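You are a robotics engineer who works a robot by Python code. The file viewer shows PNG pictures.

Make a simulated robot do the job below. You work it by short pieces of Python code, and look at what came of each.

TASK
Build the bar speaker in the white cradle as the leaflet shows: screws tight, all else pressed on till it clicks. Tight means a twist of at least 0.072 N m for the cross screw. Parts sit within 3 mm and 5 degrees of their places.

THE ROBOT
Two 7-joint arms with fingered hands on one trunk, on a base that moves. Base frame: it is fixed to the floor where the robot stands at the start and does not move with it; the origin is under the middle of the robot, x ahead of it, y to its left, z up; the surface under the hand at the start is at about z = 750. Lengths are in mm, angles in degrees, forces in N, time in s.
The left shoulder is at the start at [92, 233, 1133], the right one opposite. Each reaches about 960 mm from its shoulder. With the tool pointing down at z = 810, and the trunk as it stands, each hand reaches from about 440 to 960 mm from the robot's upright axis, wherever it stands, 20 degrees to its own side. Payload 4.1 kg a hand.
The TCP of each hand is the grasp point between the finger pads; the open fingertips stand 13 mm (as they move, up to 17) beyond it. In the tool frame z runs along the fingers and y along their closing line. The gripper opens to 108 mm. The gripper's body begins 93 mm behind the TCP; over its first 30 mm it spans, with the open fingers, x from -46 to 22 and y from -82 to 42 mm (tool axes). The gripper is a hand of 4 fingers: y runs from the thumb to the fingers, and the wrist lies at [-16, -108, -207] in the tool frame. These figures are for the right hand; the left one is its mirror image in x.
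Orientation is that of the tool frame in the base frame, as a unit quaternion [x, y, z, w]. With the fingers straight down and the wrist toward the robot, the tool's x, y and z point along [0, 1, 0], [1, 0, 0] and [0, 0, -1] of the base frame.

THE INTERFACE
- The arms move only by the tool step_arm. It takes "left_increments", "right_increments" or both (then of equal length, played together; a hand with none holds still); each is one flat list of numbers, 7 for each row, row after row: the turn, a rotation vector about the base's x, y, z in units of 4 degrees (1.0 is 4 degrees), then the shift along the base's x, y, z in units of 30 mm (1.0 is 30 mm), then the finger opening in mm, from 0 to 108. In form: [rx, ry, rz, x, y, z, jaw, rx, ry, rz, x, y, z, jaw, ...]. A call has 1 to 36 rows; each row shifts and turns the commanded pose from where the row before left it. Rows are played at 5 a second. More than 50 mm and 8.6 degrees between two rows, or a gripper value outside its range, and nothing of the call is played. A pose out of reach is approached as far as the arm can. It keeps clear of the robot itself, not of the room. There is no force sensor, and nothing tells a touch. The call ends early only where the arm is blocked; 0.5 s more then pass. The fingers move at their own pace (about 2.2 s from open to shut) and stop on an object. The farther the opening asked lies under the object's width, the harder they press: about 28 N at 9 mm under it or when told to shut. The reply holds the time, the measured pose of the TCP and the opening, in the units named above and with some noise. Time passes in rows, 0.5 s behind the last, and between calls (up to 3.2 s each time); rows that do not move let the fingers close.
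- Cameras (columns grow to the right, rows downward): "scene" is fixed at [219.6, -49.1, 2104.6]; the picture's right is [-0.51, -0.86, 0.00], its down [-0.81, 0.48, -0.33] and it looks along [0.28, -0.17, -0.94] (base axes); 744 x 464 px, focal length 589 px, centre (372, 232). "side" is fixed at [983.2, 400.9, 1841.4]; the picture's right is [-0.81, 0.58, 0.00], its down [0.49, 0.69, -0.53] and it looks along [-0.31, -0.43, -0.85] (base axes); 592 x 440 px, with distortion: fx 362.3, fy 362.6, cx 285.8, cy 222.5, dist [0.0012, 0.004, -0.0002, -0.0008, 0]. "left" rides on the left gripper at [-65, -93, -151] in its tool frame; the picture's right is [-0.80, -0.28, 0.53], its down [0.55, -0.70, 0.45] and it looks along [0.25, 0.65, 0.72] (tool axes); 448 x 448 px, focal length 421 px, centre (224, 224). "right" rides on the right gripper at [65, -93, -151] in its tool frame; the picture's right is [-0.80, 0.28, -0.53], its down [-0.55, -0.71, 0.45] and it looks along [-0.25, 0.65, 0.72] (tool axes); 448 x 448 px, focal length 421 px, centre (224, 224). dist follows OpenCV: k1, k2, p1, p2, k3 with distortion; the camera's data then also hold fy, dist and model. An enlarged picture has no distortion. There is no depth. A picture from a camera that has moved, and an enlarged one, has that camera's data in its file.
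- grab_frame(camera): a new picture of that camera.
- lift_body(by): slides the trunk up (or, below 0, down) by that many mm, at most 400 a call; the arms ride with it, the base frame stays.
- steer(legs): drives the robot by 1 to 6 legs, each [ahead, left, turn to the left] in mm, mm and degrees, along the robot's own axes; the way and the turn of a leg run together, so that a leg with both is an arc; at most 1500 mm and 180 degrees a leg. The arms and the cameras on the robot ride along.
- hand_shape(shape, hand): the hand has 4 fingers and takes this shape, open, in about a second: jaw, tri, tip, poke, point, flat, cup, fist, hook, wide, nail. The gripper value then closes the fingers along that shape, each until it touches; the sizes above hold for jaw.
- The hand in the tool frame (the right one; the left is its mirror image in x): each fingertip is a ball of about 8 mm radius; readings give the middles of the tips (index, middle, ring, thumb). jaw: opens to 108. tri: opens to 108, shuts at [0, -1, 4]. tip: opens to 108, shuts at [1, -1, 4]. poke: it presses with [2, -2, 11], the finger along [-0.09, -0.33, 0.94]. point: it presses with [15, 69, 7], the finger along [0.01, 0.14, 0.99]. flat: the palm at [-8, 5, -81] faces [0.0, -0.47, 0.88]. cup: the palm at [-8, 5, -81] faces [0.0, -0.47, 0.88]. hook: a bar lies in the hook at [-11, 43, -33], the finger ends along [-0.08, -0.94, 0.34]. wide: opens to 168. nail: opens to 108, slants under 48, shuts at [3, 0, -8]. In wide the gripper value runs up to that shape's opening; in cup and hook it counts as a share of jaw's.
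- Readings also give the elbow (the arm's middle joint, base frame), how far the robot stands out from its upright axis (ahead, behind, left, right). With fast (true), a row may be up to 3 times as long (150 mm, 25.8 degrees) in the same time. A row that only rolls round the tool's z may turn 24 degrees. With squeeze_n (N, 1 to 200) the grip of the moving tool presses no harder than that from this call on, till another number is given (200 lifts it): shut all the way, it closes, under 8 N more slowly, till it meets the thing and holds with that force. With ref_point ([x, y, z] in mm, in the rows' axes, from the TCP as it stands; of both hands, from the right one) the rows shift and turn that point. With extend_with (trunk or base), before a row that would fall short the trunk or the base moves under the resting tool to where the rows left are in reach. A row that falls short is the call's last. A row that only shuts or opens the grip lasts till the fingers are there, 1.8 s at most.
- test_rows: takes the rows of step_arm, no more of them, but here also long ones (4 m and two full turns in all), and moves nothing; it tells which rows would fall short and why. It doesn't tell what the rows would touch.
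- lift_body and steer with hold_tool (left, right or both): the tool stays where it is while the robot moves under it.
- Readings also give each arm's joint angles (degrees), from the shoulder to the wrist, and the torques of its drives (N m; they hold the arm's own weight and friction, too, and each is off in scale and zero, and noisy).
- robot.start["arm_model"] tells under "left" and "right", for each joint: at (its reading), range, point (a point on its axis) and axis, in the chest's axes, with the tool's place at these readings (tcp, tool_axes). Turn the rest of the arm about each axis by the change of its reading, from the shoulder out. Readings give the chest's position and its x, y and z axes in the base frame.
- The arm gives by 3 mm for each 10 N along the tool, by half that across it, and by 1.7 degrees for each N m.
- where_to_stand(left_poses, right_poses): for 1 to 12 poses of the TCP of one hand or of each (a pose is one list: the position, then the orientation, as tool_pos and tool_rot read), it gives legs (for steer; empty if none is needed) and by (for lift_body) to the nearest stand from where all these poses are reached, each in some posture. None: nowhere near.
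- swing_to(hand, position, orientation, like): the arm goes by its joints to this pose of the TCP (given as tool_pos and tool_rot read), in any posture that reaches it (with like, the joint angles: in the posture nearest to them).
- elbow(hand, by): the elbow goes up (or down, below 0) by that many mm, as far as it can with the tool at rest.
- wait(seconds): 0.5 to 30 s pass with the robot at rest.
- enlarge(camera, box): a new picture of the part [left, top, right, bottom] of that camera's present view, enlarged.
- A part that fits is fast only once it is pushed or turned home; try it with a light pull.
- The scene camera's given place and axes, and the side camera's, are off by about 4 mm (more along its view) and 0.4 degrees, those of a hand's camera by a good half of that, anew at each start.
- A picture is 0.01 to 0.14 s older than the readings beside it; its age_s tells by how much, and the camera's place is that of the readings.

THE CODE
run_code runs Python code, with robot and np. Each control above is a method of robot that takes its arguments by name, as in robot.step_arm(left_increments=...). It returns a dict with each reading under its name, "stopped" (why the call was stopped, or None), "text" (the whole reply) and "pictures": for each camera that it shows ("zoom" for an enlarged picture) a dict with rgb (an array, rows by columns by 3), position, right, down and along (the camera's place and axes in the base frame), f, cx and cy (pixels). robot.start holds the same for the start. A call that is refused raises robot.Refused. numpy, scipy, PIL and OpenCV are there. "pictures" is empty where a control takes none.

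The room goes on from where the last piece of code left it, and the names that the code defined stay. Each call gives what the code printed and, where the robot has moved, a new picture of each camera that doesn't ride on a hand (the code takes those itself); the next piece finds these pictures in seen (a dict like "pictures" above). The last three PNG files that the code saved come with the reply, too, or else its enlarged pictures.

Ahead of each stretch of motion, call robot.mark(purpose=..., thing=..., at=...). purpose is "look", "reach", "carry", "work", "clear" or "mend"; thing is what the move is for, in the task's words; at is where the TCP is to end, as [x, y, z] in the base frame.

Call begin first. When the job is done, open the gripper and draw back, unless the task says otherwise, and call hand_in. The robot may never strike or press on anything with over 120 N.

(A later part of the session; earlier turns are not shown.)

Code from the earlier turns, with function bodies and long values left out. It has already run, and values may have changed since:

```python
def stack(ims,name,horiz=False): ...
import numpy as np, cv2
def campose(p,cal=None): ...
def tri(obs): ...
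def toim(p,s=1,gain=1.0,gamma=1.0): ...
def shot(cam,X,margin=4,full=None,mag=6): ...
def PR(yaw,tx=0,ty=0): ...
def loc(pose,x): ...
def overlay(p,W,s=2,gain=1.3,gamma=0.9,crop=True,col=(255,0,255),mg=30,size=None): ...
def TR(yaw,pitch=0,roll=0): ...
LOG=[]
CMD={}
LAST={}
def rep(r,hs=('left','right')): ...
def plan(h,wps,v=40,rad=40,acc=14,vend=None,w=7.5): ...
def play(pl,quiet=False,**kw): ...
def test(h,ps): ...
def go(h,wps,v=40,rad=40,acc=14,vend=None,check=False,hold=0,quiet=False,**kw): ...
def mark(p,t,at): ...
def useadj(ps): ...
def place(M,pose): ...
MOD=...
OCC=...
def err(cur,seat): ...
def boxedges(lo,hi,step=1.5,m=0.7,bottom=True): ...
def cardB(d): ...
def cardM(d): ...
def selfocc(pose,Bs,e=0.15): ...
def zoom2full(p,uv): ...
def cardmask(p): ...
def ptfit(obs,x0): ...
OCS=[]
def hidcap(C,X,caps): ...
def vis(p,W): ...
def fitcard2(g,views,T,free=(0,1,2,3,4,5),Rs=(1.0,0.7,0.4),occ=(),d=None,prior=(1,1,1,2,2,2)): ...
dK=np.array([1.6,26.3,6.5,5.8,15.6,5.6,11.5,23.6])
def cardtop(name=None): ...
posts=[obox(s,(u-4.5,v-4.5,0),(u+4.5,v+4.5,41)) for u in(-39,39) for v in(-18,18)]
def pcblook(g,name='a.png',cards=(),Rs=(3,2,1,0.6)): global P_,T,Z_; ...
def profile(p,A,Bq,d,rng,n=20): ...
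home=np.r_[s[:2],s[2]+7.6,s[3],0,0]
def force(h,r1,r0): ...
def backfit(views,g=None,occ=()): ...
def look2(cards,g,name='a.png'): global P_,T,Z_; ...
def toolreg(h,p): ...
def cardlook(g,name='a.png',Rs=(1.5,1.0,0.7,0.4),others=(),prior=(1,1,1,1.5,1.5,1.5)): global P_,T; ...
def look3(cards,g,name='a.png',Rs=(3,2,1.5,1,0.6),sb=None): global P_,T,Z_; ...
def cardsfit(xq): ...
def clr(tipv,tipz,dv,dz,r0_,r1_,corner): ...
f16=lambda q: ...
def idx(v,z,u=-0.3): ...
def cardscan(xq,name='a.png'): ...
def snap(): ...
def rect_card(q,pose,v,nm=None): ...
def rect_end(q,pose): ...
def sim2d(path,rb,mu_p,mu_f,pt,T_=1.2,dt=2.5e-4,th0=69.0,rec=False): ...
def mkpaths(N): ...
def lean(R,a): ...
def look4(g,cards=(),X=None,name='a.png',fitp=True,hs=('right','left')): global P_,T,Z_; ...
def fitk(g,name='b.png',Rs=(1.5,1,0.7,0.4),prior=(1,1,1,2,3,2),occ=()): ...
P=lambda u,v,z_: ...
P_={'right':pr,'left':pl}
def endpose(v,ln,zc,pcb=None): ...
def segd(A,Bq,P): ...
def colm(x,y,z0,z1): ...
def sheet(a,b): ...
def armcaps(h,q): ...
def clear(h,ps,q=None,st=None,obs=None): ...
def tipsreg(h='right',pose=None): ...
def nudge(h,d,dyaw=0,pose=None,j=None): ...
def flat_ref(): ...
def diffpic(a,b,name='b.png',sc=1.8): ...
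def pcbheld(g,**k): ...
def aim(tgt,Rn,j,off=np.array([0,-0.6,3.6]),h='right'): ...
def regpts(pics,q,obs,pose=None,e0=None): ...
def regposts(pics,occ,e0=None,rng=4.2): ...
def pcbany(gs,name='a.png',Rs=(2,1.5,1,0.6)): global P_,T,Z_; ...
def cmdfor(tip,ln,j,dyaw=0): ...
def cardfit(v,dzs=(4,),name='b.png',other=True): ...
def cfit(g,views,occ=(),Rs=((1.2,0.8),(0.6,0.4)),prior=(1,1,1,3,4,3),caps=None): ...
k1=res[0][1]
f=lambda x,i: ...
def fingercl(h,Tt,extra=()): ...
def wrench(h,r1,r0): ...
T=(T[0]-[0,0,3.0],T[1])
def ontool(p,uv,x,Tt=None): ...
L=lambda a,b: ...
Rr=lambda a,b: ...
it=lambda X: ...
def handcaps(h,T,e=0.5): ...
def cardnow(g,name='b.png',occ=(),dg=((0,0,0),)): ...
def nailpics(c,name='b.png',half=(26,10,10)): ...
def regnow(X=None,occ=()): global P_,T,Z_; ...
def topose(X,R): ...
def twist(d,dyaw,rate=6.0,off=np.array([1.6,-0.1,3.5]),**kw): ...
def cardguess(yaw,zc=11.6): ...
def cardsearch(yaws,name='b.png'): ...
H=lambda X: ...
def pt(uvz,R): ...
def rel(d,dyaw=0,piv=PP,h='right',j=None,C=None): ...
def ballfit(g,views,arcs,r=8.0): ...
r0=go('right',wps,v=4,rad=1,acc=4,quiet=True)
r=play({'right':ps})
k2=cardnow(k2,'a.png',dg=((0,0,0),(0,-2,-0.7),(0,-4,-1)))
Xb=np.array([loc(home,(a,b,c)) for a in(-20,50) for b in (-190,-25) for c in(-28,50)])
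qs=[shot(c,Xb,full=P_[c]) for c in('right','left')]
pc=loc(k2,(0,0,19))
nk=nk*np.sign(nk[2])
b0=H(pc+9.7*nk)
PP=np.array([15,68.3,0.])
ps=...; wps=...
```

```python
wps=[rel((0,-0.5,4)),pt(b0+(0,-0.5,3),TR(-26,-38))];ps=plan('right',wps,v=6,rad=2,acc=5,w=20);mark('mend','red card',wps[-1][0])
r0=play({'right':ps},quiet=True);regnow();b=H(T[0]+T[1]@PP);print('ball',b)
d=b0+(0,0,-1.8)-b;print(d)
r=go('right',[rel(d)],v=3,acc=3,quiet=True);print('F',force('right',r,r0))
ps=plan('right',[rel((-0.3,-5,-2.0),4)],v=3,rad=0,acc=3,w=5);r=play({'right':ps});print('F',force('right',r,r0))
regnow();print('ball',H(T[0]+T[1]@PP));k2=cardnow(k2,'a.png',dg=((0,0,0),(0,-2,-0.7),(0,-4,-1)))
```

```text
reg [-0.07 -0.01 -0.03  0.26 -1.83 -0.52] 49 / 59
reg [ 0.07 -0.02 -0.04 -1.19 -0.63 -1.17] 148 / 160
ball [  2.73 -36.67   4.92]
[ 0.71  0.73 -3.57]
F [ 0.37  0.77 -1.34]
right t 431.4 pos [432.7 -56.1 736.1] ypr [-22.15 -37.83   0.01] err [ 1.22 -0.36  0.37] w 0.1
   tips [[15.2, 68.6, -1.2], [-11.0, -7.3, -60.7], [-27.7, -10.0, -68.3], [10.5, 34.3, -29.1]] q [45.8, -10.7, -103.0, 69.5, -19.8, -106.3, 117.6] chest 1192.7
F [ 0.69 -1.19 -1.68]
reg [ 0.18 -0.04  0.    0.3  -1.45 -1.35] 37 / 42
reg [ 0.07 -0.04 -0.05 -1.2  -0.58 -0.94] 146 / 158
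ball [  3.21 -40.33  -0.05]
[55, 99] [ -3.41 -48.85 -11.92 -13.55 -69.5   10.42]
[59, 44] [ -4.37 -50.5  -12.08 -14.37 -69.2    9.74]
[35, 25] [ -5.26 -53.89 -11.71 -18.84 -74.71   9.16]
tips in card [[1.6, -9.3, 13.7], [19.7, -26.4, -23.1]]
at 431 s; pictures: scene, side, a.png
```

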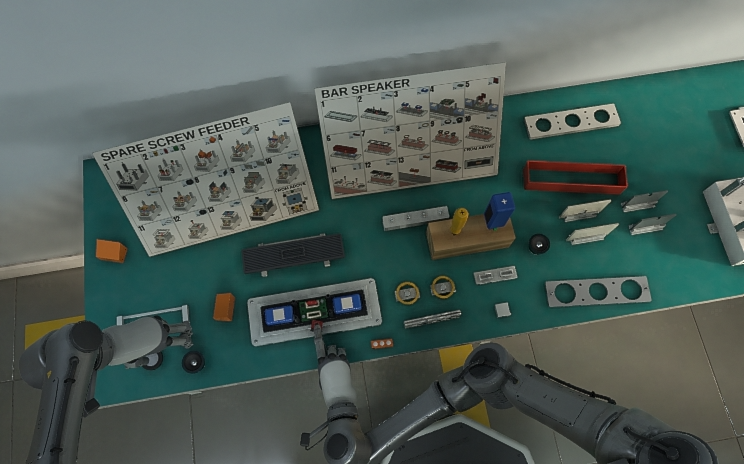

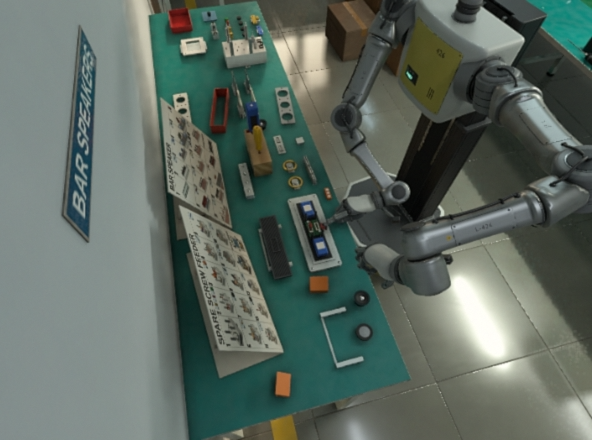

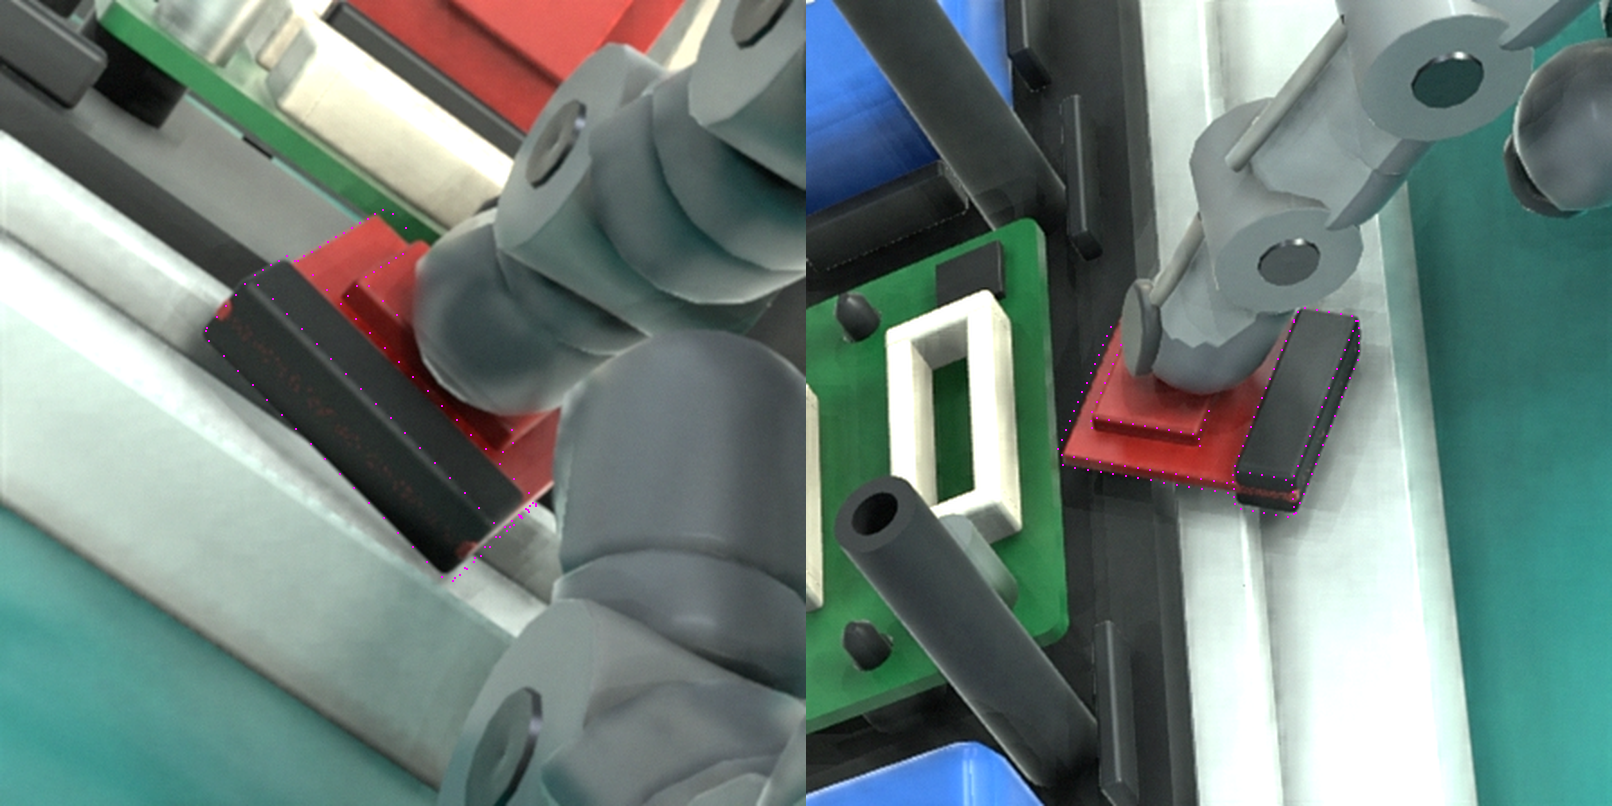

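```python
wps=[rel((-1.3,-4.1,-2.6),1),rel((-1.5,-11,-4.4),5)];ps=plan('right',wps,v=2.5,rad=0,acc=3,w=5);print(len(ps));mark('mend','red card',wps[-1][0]);r=play({'right':ps});print('F',force('right',r,r0))
regnow();print('ball',H(T[0]+T[1]@PP))
Xb=np.array([loc(home,(a,b,c)) for a in(-25,25) for b in (-75,-25) for c in(-28,10)])
qs=[shot(c,Xb,full=P_[c]) for c in('right','left')];useadj(qs);stack([toim(q,1.8,1.5,0.85) for q in qs],'a.png',True)
```

```text
7
right t 433.2 pos [421.8 -54.7 731.6] ypr [-16.77 -37.96   0.01] err [0.36 0.55 0.27] w 103.6
   tips [[15.1, 65.5, -1.0], [-11.0, -7.3, -60.7], [-27.7, -10.0, -68.3], [10.5, 34.3, -29.1]] q [42.7, -8.1, -102.1, 72.6, -26.5, -102.6, 114.1] chest 1191.7
F [ 1.3  -2.28 -2.62]
reg [ 0.21 -0.04 -0.    0.36 -0.45 -0.38] 37 / 38
reg [ 0.07 -0.04 -0.05 -1.18 -0.67 -1.01] 151 / 164
ball [ -0.56 -52.06  -4.39]
at 433 s; pictures: scene, side, a.png
```

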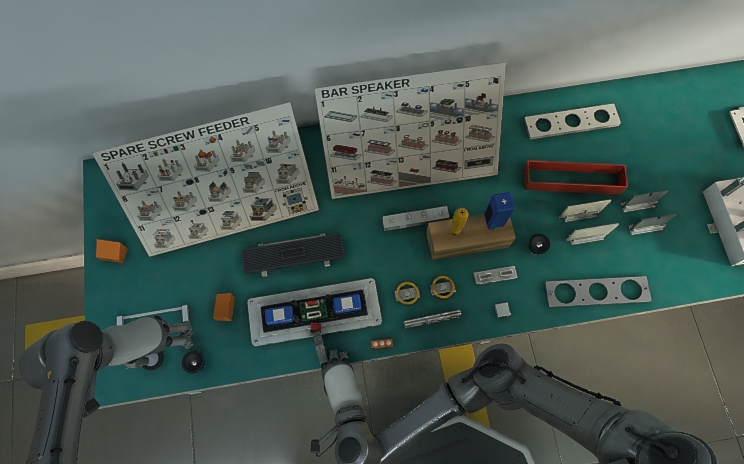

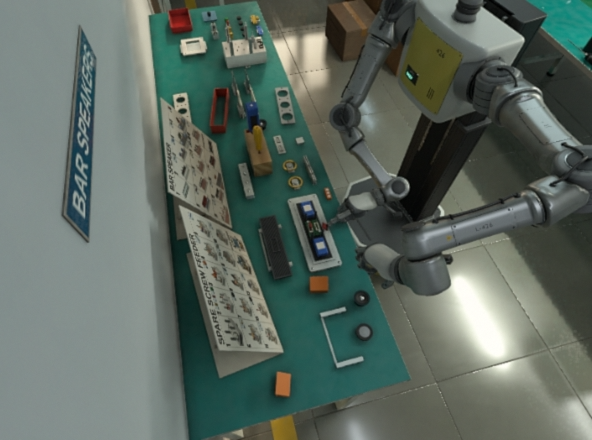

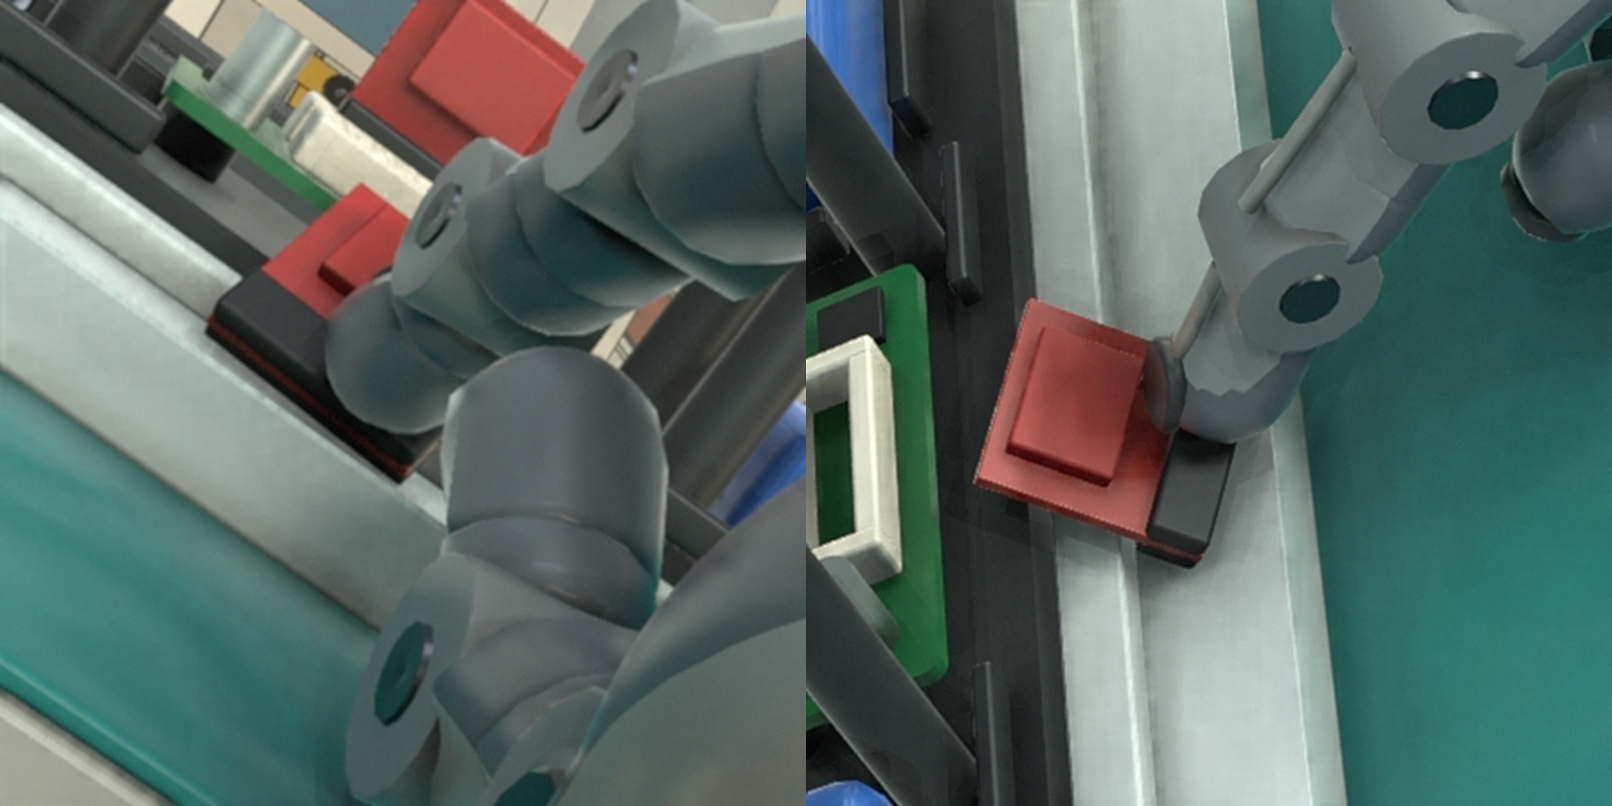

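```python
qr,ql=qs
pts=[((362,184),(976,481)),((319,268),(1107,484))]
for a,b in pts:
    g,e=tri([(qr,np.array(a)/1.8),(ql,(np.array(b)-(806,0))/1.8)]);print(H(g),e)
def cpose(foot,yaw,th,ty): return np.r_[loc(home,foot),home[3]+yaw,th-90,ty]
res=[]
OCS[:]=[]
for yaw in(-6,-14,-20):
  for th in(28,36,44):
    for fv in(-46,-48):
        g=cpose((-3,fv,-13.2),yaw,th,5);n,x=cfit(g,(qr,ql),list(posts),Rs=((2,1.2),(0.8,0.5)),prior=(3,3,3,8,8,8));res.append((sum(n),x))
res.sort(key=lambda a:-a[0])
for n,x in res[:4]:print(n,err(x,home))
k2=res[0][1];OCC[:]=selfocc(k2,cardB(dK));stack([overlay(q,place(MOD['card'],k2),s=1.8,crop=False,gain=1.8) for q in(qr,ql)],'a.png',True);OCC[:]=[];OCS[:]=[]
```

```text
[ -9.93 -28.93   3.32] [0.56 0.56]
[ -9.59 -40.62  -4.75] [0.71 0.71]
121 [ -5.15 -50.97 -13.34 -14.9  -49.84   4.41]
107 [ -5.28 -50.98 -13.25 -14.57 -50.44   5.04]
83 [ -4.96 -50.73 -13.54 -14.87 -59.43   0.8 ]
79 [ -3.69 -43.61 -13.56  -3.82 -42.22  12.83]
at 433 s; pictures: a.png
```

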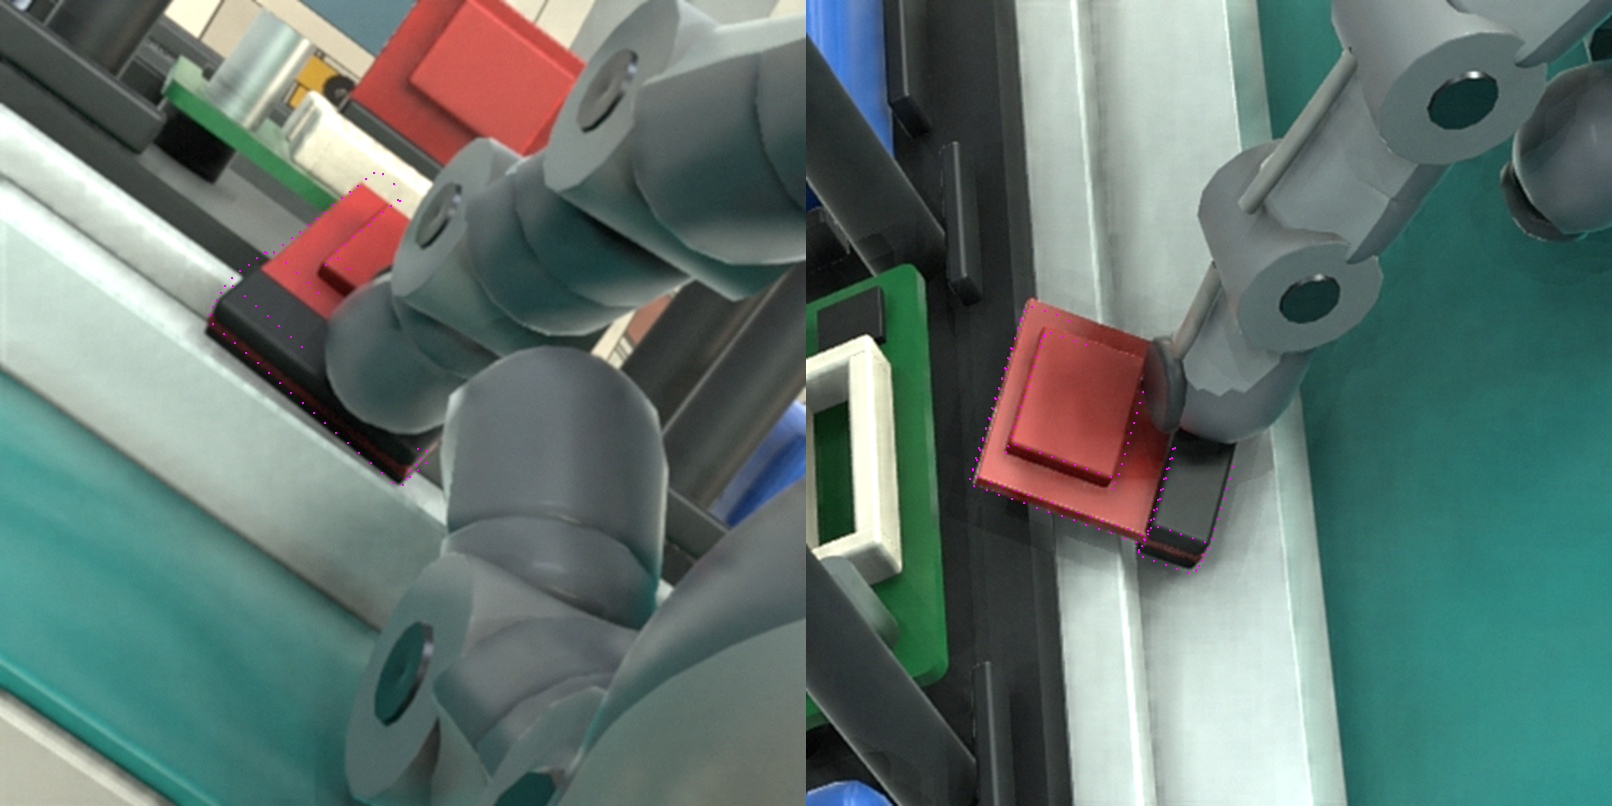

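```python
R2=TR(-26,0);X2=loc(home,(8,-72,50))
wps=[rel((0.5,3,4)),rel((1,3,14))];ps=plan('right',wps,v=3,rad=2,acc=3,vend=3)
C0=CMD['right'];CMD['right']=ps[-1];ps2=plan('right',[(X2,R2,108)],v=22,acc=8);CMD['right']=C0;ps=ps+ps2;print(len(ps),test('right',ps)[:200])
mark('mend','red card',X2);play({'right':ps},quiet=True)
r=robot.hand_shape(shape='tip',hand='right');CMD['right']=(*CMD['right'][:2],108);rep(r,('right',))
regnow();print('tips',tipsreg(pose=home).round(1).tolist())
k2=cardnow(cpose((-4.2,-50.5,-12.5),-15,19,9),'a.png',dg=((0,0,0),(0,-1.5,0),(-1,0,0)))
```

```text
18 every row is in reach
right fingertips at the last pose, as now bent (base frame): [[523.0, -73.0, 829.0], [446.0, -64.0, 889.0], [436.0, -77.0, 896.0], [492.0, -62.0, 858.0]]
right t 438.1 pos [457.1 -58.2 828. ] ypr [-26.15  -0.05   0.51] err [ 0.95 -1.2  -0.07] w 100.7
   tips [[0.5, 60.8, 2.5], [-10.0, -5.8, -52.5], [-26.4, -8.4, -60.6], [-6.6, -57.3, 3.6]] q [57.4, -4.4, -75.8, 89.6, 17.5, -108.8, 105.7] chest 1192.7
reg [-0.01 -0.02  0.09 -0.86 -1.4   0.06] 115 / 118
reg [ 0.05 -0.08 -0.07 -1.19 -0.45 -1.05] 118 / 123
tips [[14.5, -12.1, 48.0], [20.1, -79.4, 102.9], [36.3, -83.4, 110.8], [12.1, -130.4, 46.7]]
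[96, 84] [ -4.63 -50.29 -11.09 -13.11 -65.58   1.13]
[17, 49] [ -2.53 -50.75 -14.29 -16.09 -74.75   9.4 ]
[81, 120] [ -4.47 -50.04 -11.78 -12.47 -63.15   1.31]
tips in card [[8.8, -34.9, 63.9], [33.2, -86.4, -39.8]]
at 441 s; pictures: scene, side, a.png
```

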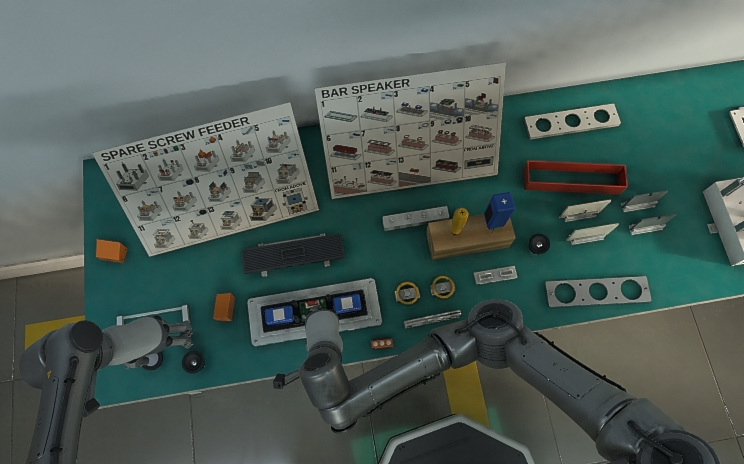

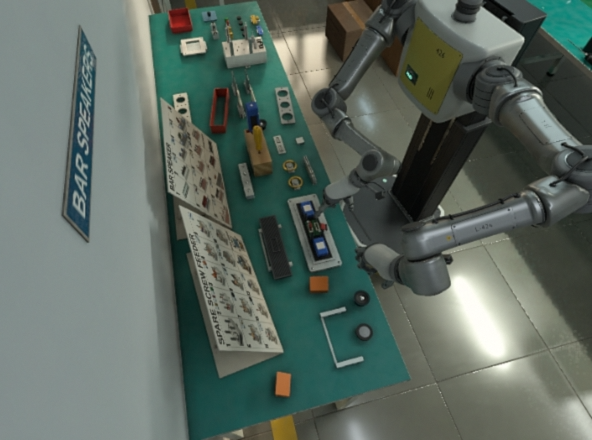

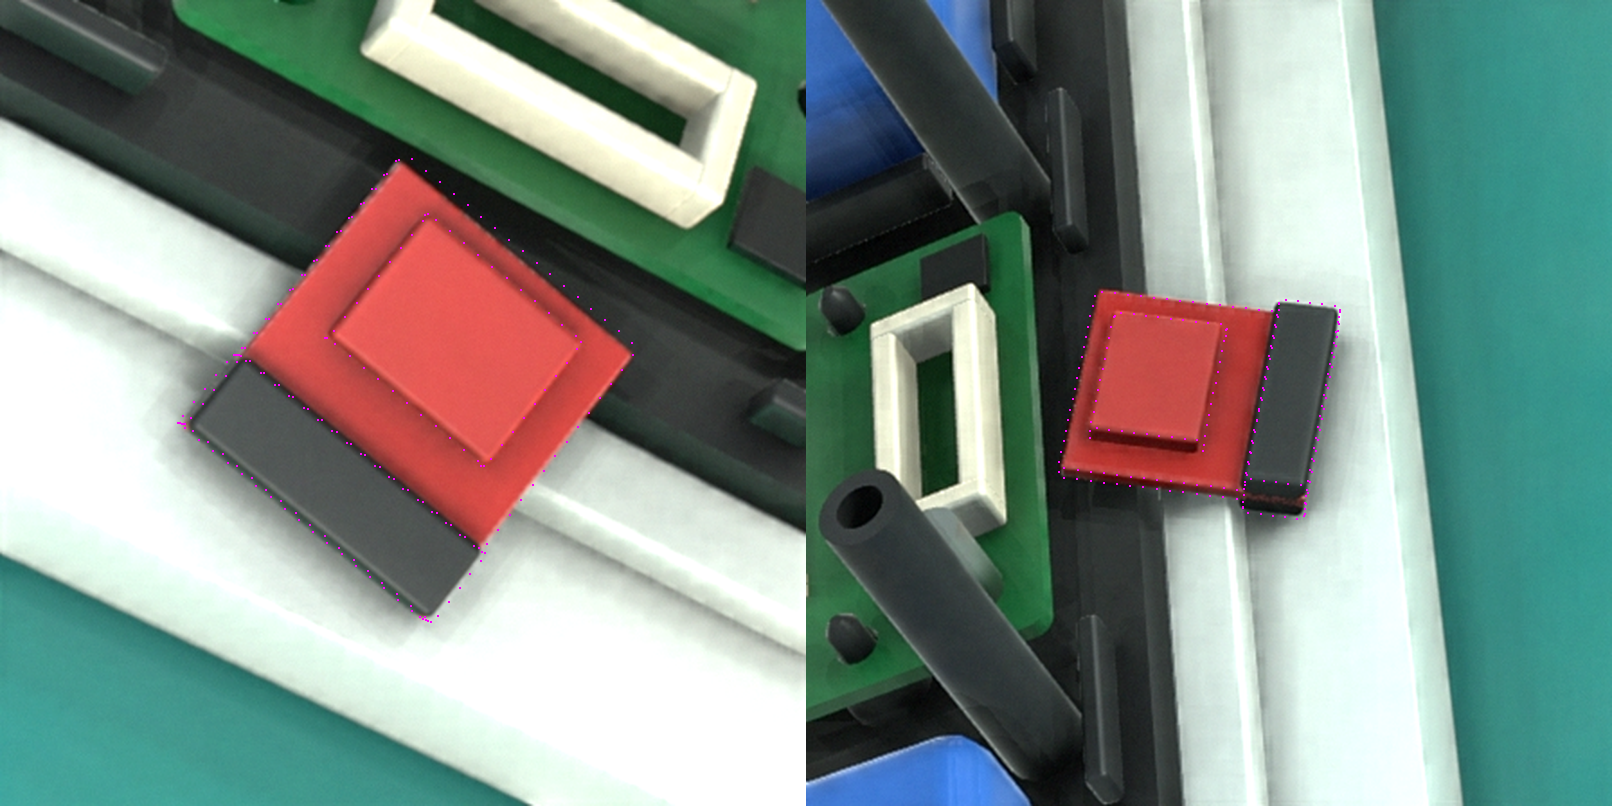

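```python
qr,ql=Z_['c']
for n,a,b in[('TL',(401,160),(1061,470)),('TR',(632,355),(1100,291)),('FL',(188,425),(1303,497)),('FR',(430,616),(1338,309)),('chipTL',(428,216),(1090,428)),('chipBR',(485,458),(1220,323)),('sockNL',(362,48),(1005,505)),('sockNR',(722,198),(993,305))]:
    g,e=tri([(qr,np.array(a)/1.8),(ql,(np.array(b)-(806,0))/1.8)]);print(n,H(g),e)
tp=np.array(LAST['right_fingertips'])@T[1].T+T[0]
def fingerpics(i,name,m=18):
    tp=np.array(LAST['right_fingertips'])@T[1].T+T[0];X=tp[i]+np.array([[a,b,c] for a in(-m,m) for b in(-m,m) for c in(-m,m+8)])
    q=[shot(c,X,full=P_[c]) for c in('right','left')];useadj(q);stack([toim(p,1.8,1.6,0.85) for p in q],name,True);return q
qf=fingerpics(0,'a.png')
```

```text
TL [-10.63 -25.04   0.45] [0.13 0.13]
TR [ 12.32 -30.94   0.61] [0.2 0.2]
FL [-15.82 -47.41 -10.91] [0.1 0.1]
FR [  6.4  -53.82  -8.97] [0. 0.]
chipTL [ -7.34 -29.07   1.45] [0.12 0.12]
chipBR [  4.66 -42.93  -2.95] [0.18 0.18]
sockNL [-17.9  -20.98   5.73] [0.36 0.36]
sockNR [ 13.22 -18.7    5.18] [1.39 1.39]
at 443 s; pictures: a.png
```

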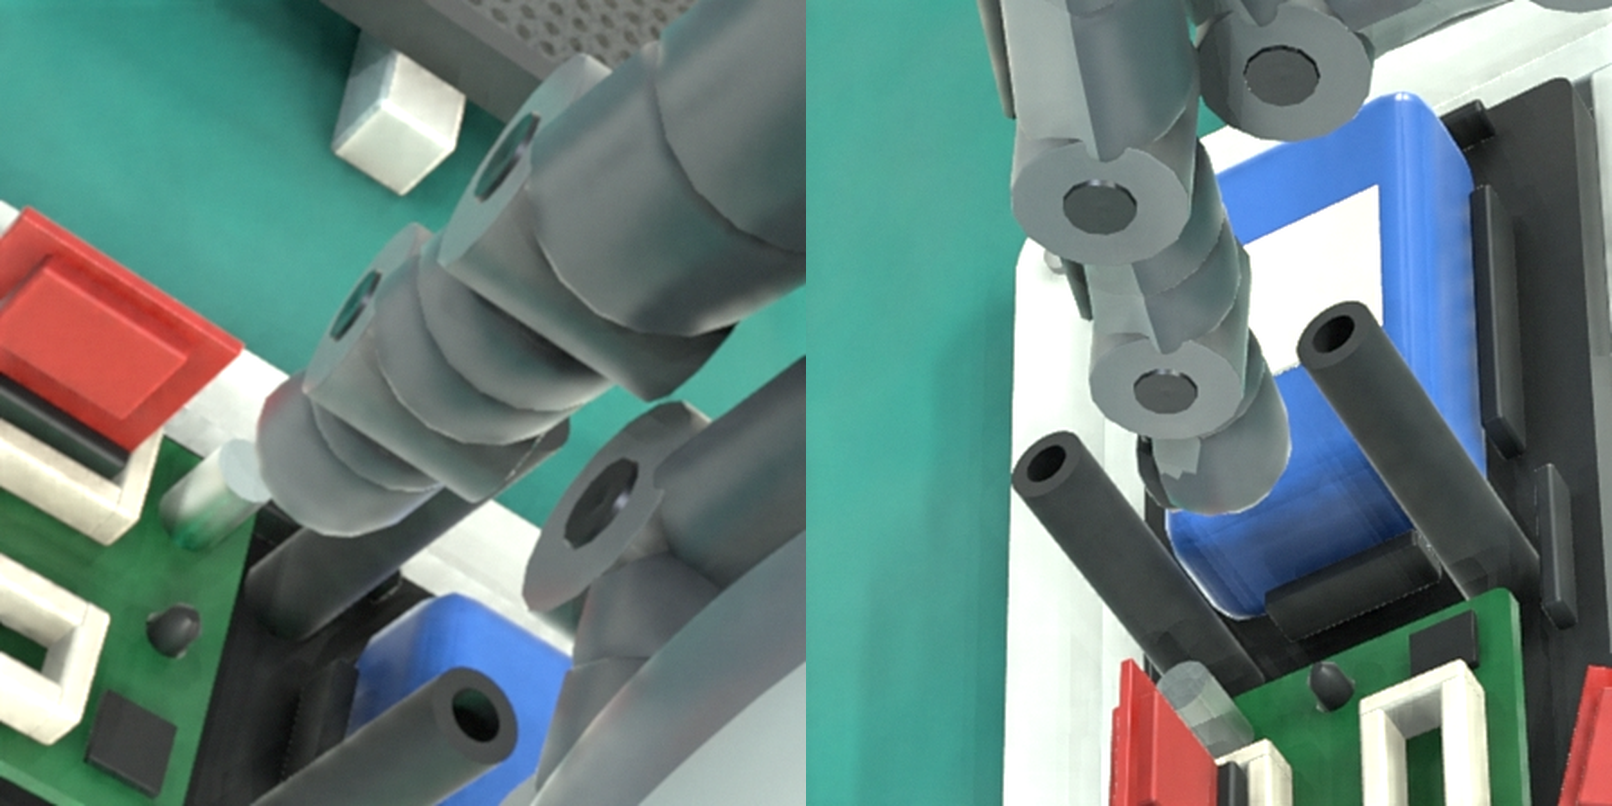

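```python
for n,a,b in[('DIP',(355,305),(1165,390)),('PIP',(508,158),(1100,206)),('ball',(343,449),(1226,450)),('midPIP',(601,502),(1281,74))]:
    g,e=tri([(qf[0],np.array(a)/1.8),(qf[1],(np.array(b)-(806,0))/1.8)]);print(n,H(g),e,'tool',(g-T[0])@T[1])
    if n=='ball':print('r',88/1.8/qf[0]['f']*np.linalg.norm(g-campose(qf[0])[0]),64/1.8/qf[1]['f']*np.linalg.norm(g-campose(qf[1])[0]))
print(H(campose(qf[1])[0]),H(campose(qf[0])[0]))
print(MOD['pcb'][:,:3].min(0),MOD['pcb'][:,:3].max(0))
for l in LOG[-60:]:
    f=np.array(l['right_fingertips'])
    if abs(f[1][2]+52)<3: print(l['right_gripper_width'],f[0],f[3])
```

```text
DIP [  2.03 -15.36  65.86] [0.31 0.31] tool [ 12.86  56.56 -15.24]
PIP [ -2.13 -22.99  91.55] [0.24 0.24] tool [ 16.62  48.65 -40.9 ]
ball [ 12.46 -11.95  47.9 ] [0.06 0.06] tool [ 2.58 60.78  2.64]
r 7.117491301228902 6.871564814168843
midPIP [ 13.68 -38.69  84.67] [0.28 0.28] tool [ -0.47  34.27 -34.19]
[-344.24 -170.91  337.78] [ -64.1  -159.58  202.53]
[-30. -22.  -2.] [30.  22.   6.1]
10.8 [ 0.7 11.8  3. ] [  0.3 -13.6   2.9]
7.2 [ 0.5 12.1  5.3] [  0.3 -13.6   2.9]
26.3 [ 1.2 20.8  3.7] [ -1.2 -21.8   3.1]
26.3 [ 1.2 20.8  3.7] [ -1.2 -21.8   3.1]
21.9 [ 0.3 18.2  3.4] [ -1.1 -18.8   2.9]
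8.9 [ 0.9 12.9  3.7] [ -0.7 -13.7   4. ]
12.4 [ 0.9 12.9  3.7] [  0.2 -14.    2.7]
9.5 [ 0.9 12.9  3.7] [  0.2 -14.    2.7]
12.0 [ 1.6 11.9  3.3] [  0.2 -14.    2.7]
27.6 [ 0.1 21.9  4.3] [ -1.7 -22.9   3. ]
27.6 [ 0.1 21.9  4.3] [ -1.7 -22.9   3. ]
21.0 [-0.7 19.9  3.4] [ -1.5 -17.7   2. ]
21.0 [-0.7 19.9  3.4] [ -1.5 -17.7   2. ]
0.1 [0.7 9.5 5.8] [ 0.9 -8.5  4.1]
27.6 [-0.3 21.5  3.7] [ -1.2 -22.9   3.3]
24.4 [ 0.  18.5  4.1] [ -1.  -21.    2.6]
25.8 [ 1.  18.2  3.8] [ -1.  -21.    2.6]
22.6 [-0.4 18.4  5. ] [ -1.4 -20.5   3. ]
103.5 [-0.1 59.3  4.3] [ -6.3 -61.4   2.1]
48.4 [ 1.1 27.9 -6.8] [ -0.5 -29.5  -7.6]
32.9 [ 1.6 23.  -8.4] [ -1.  -26.2  -9.4]
34.0 [ 0.7 25.1 -8.1] [ -1.1 -24.7  -8.7]
34.0 [ 0.7 25.1 -8.1] [ -1.1 -24.7  -8.7]
100.8 [-0.2 56.1  4. ] [ -6.5 -57.7   3.8]
0.3 [2.7 3.2 3.7] [  0.6 -10.7   3.3]
4.4 [1.3 8.7 4.1] [  0.7 -10.1   2.8]
3.2 [1.3 8.7 4.1] [ 2.  -8.9  2.8]
5.6 [1.3 8.7 4.1] [  1.2 -10.9   2.3]
5.7 [1.3 8.7 4.1] [  1.2 -10.9   2.3]
41.8 [-0.7 26.5  4. ] [ -2.5 -27.9   3.1]
100.7 [ 0.5 60.8  2.5] [ -6.6 -57.3   3.6]
at 443 s; pictures: none, as the robot has not moved
```

```python
PI=np.array([0.5,18.0,4.0]);R3=TR(-24,12)
w=aim(loc(home,(-1,-26.8,13)),R3,20,off=PI);w0=aim(loc(home,(0,-32,28)),R3,20,off=PI)
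ps=plan('right',[w0,w],v=12,rad=10,acc=5);print(len(ps),test('right',ps))
wl=aim(loc(home,(-1,-48,-3.5)),R3,20,off=PI);print(test('right',plan('right',[w,wl],v=12)))
```

```text
9 every row is in reach
right fingertips at the last pose, as now bent (base frame): [[542.0, -81.0, 783.0], [490.0, -69.0, 849.0], [482.0, -84.0, 859.0], [431.0, -39.0, 809.0]]
every row is in reach
right fingertips at the last pose, as now bent (base frame): [[523.0, -74.0, 767.0], [471.0, -61.0, 833.0], [462.0, -76.0, 843.0], [411.0, -32.0, 793.0]]
at 445 s; pictures: scene, side
```

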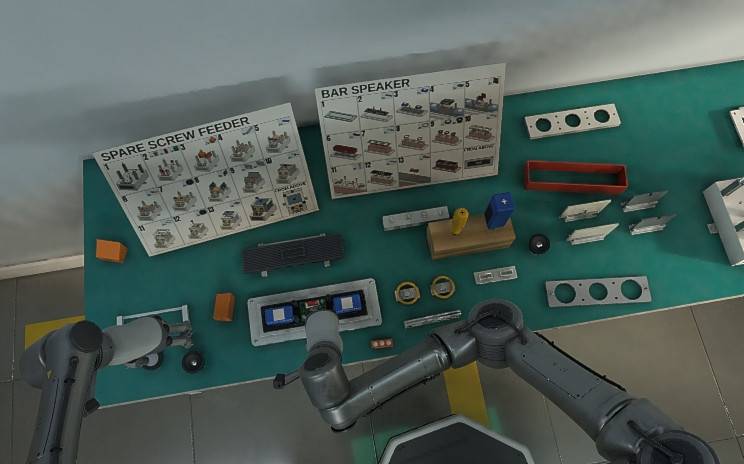

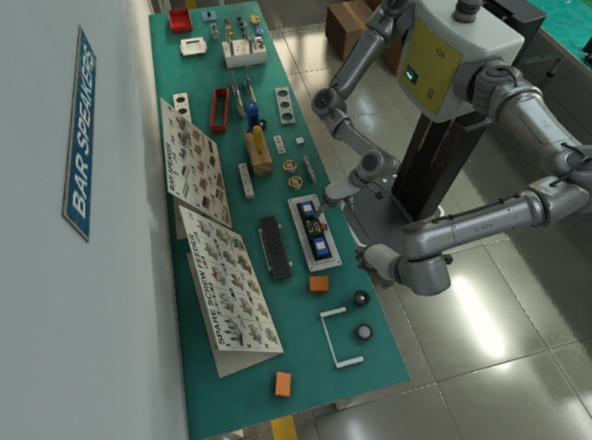

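```python
def closeon(ps,j0,j1,rate=10):
    return [(p[0],p[1],max(j1,j0-rate*(i+1)) if j1<j0 else min(j1,j0+rate*(i+1))) for i,p in enumerate(ps)]
ps=closeon(plan('right',[w0,w],v=5,rad=10,acc=3),108,20,14);print(len(ps));mark('mend','red card',w[0]);r0=play({'right':ps})
regnow();print('tips',tipsreg(pose=home).round(1).tolist());qf=fingerpics(0,'a.png',24)
```

```text
17
right t 449.0 pos [487.8 -57.4 799.3] ypr [-23.98  12.    -0.14] err [ 0.33 -0.38  1.03] w 19.0
   tips [[-0.1, 17.1, 3.8], [-8.6, -4.7, -50.7], [-26.4, -8.4, -60.9], [-0.5, -18.0, 4.2]] q [67.6, -0.5, -79.6, 81.9, 40.2, -93.3, 106.8] chest 1192.6
reg [ 0.06 -0.04  0.   -2.03 -0.64  1.32] 79 / 82
reg [ 0.02 -0.05 -0.08 -1.13  0.43 -0.41] 74 / 75
tips [[-0.9, -28.2, 14.4], [7.1, -38.5, 72.2], [24.8, -40.7, 83.0], [-2.0, -62.6, 21.3]]
at 449 s; pictures: scene, side, a.png
```

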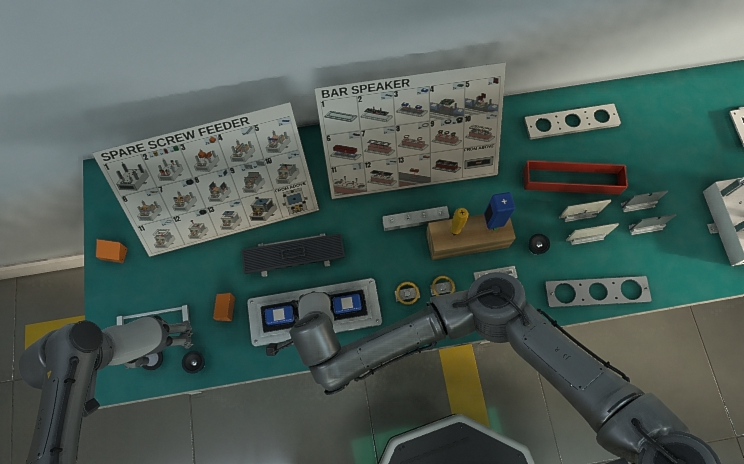

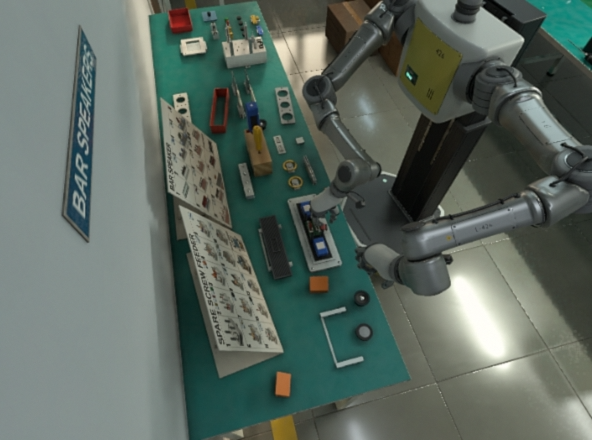

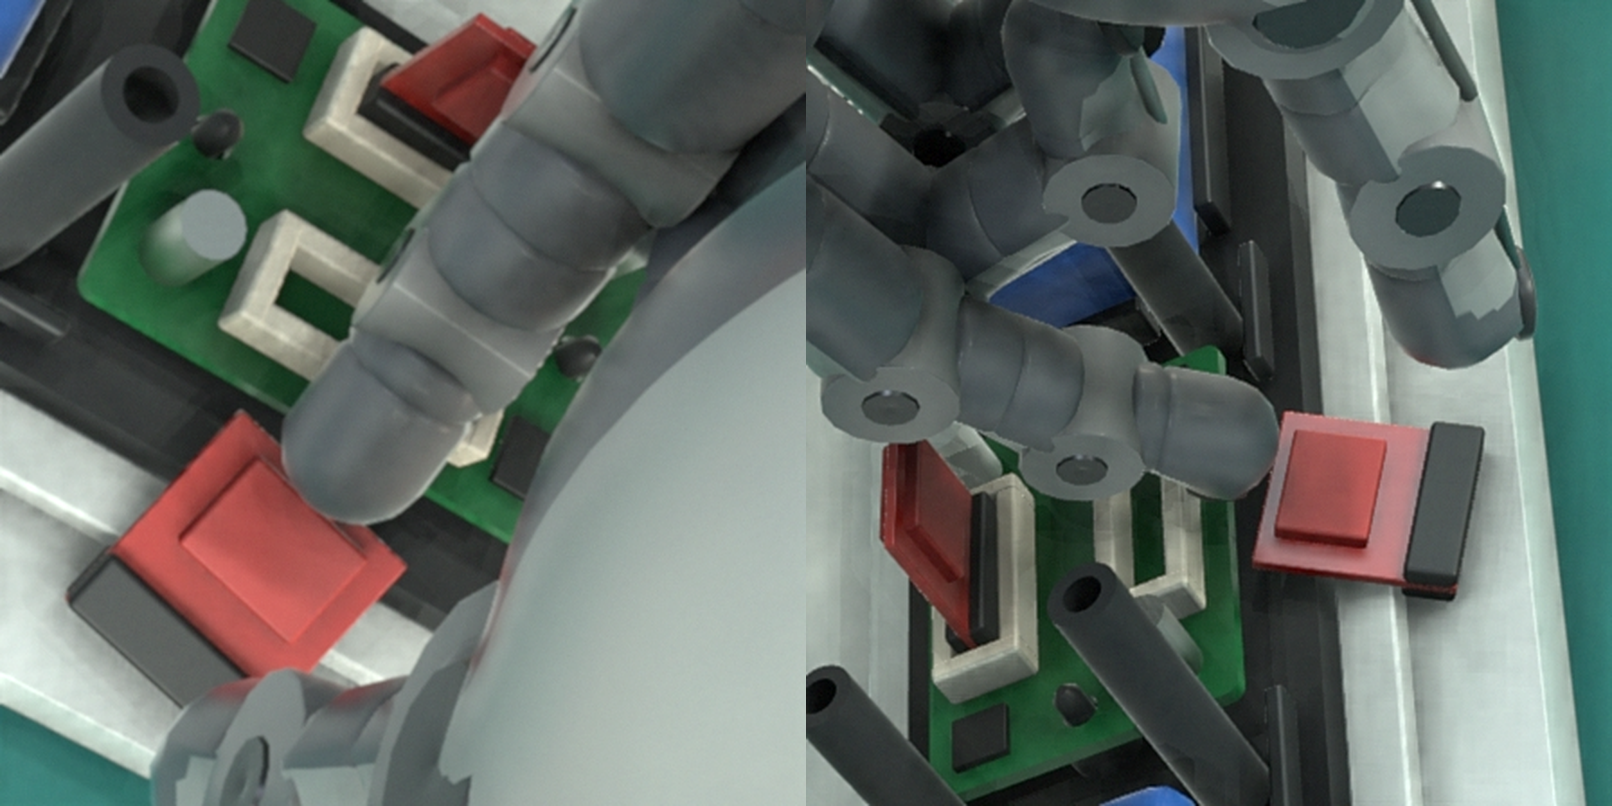

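```python
for n,a,b in[('DIP',(402,240),(1082,467)),('PIP',(550,35),(891,406)),('ball',(362,443),(1219,440)),('thIP',(248,772),(1428,208))]:
    g,e=tri([(qf[0],np.array(a)/1.8),(qf[1],(np.array(b)-(806,0))/1.8)]);print(n,H(g),e,'tool',(g-T[0])@T[1])
print(err(k1,home))
```

```text
DIP [-10.25 -13.8   26.7 ] [0.72 0.72] tool [  9.86  28.19 -11.21]
PIP [-13.43  -0.99  50.07] [0.05 0.05] tool [ 13.54  35.7  -36.72]
ball [ -0.9  -26.97  13.15] [0.08 0.08] tool [-0.01 18.54  4.72]
thIP [-12.22 -67.54  44.85] [0.58 0.58] tool [  9.49 -28.19 -17.75]
[-0.3  12.01  1.98 -0.48 -0.54  0.77]
at 449 s; pictures: none, as the robot has not moved
```

```python
PI=np.array([0,23.3,4.4]);R3=TR(-24,-4)
w=aim(loc(home,(-1,-26.3,12)),R3,30,off=PI);ps=plan('right',[w],v=8,acc=5,w=25);print(len(ps),test('right',ps)[:40]);mark('mend','red card',w[0]);r0=play({'right':ps+[ps[-1]]})
regnow();print('tips',tipsreg(pose=home).round(1).tolist());qf=fingerpics(0,'a.png',22)
```

```text
4 every row is in reach
right fingertips a
right t 450.1 pos [483.6 -55.3 792.1] ypr [-23.87  -4.36   0.17] err [ 1.31 -0.75  0.7 ] w 32.0
   tips [[1.1, 22.6, 3.4], [-8.6, -4.7, -50.7], [-26.4, -8.4, -60.9], [-1.2, -24.2, 3.0]] q [71.2, -1.9, -93.1, 85.3, 31.1, -95.3, 120.5] chest 1193.6
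reg [ 0.06  0.01 -0.02 -3.17 -1.07 -0.24] 74 / 75
reg [ 0.02 -0.05 -0.07 -1.16  0.4  -0.56] 74 / 78
tips [[-2.5, -27.0, 12.2], [6.1, -58.6, 64.1], [23.7, -63.8, 73.9], [-2.2, -73.8, 9.1]]
at 450 s; pictures: scene, side, a.png
```

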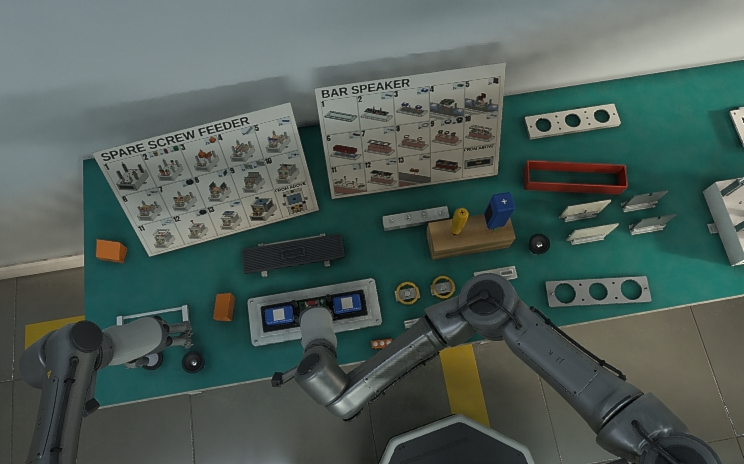

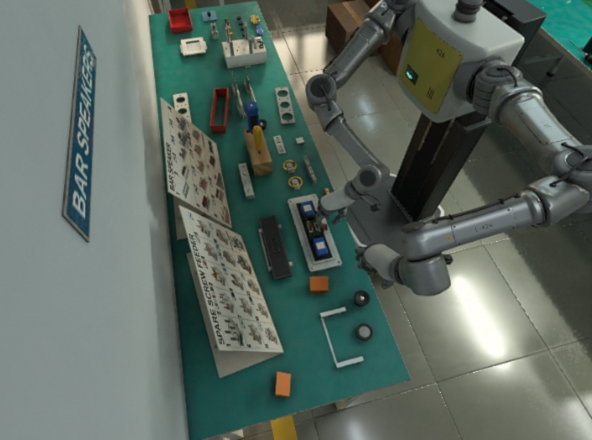

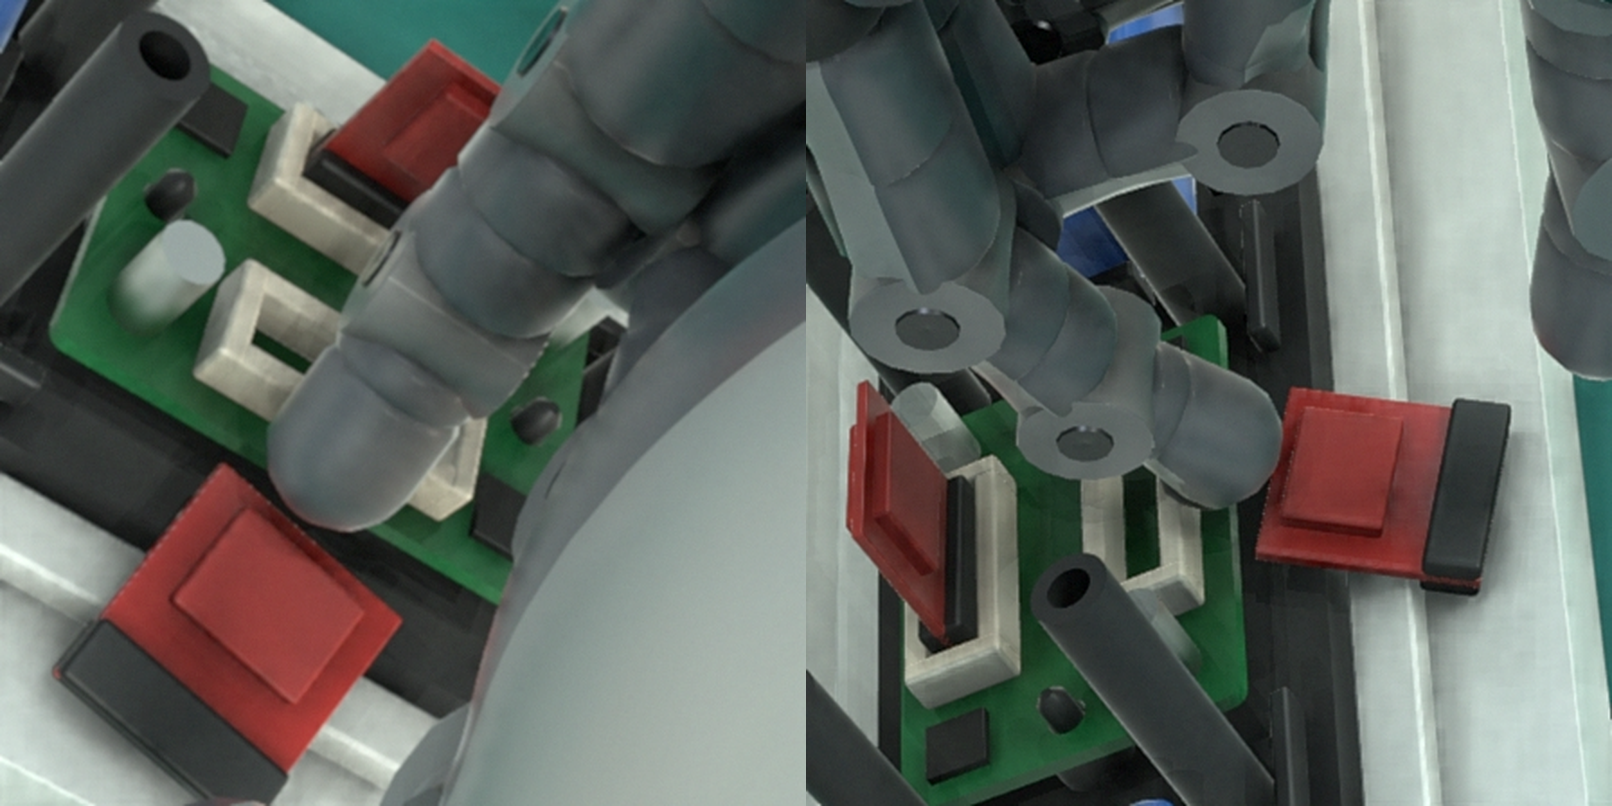

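```python
def viaball(pts,j=30,R=None,off=None):
    off=PI if off is None else off;return [aim(loc(home,p),T[1] if R is None else R,j,off=off) for p in pts]
wps=viaball([(-1.3,-26.3,6.3),(-1.5,-29,3),(-1.8,-32,1),(-2,-36,-0.8)]);ps=plan('right',wps,v=2.2,rad=1.5,acc=3);print(len(ps));mark('mend','red card',wps[-1][0])
r=play({'right':ps});print('F',force('right',r,r0))
regnow();print('tips',tipsreg(pose=home).round(1).tolist())
Xb=np.array([loc(home,(a,b,c)) for a in(-25,25) for b in (-75,-25) for c in(-28,10)])
def pair(X=None,name='a.png'):
    global qs
    qs=[shot(c,Xb if X is None else X,full=P_[c]) for c in('right','left')];useadj(qs);stack([toim(q,1.8,1.5,0.85) for q in qs],name,True)
def t2(a,b):
    g,e=tri([(qs[0],np.array(a)/1.8),(qs[1],(np.array(b)-(806,0))/1.8)]);return H(g),e[0]
pair()
```

```text
8
right t 452.2 pos [475.1 -51.1 782.4] ypr [-23.93  -4.51   0.21] err [ 1.64 -0.65  3.07] w 33.3
   tips [[0.4, 25.0, 3.7], [-8.6, -4.7, -50.7], [-26.4, -8.4, -60.9], [-1.2, -24.2, 3.0]] q [73.0, -2.6, -96.5, 85.4, 33.4, -94.0, 124.1] chest 1193.6
F [-1.09 -1.26 -5.87]
reg [ 0.08  0.01  0.05 -1.36 -0.47  0.65] 82 / 84
reg [ 0.09 -0.04 -0.05 -1.2  -0.85 -1.04] 108 / 113
tips [[-2.4, -33.1, 2.0], [5.4, -67.4, 53.9], [23.1, -72.6, 63.6], [-3.0, -82.3, -1.1]]
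at 452 s; pictures: scene, side, a.png
```

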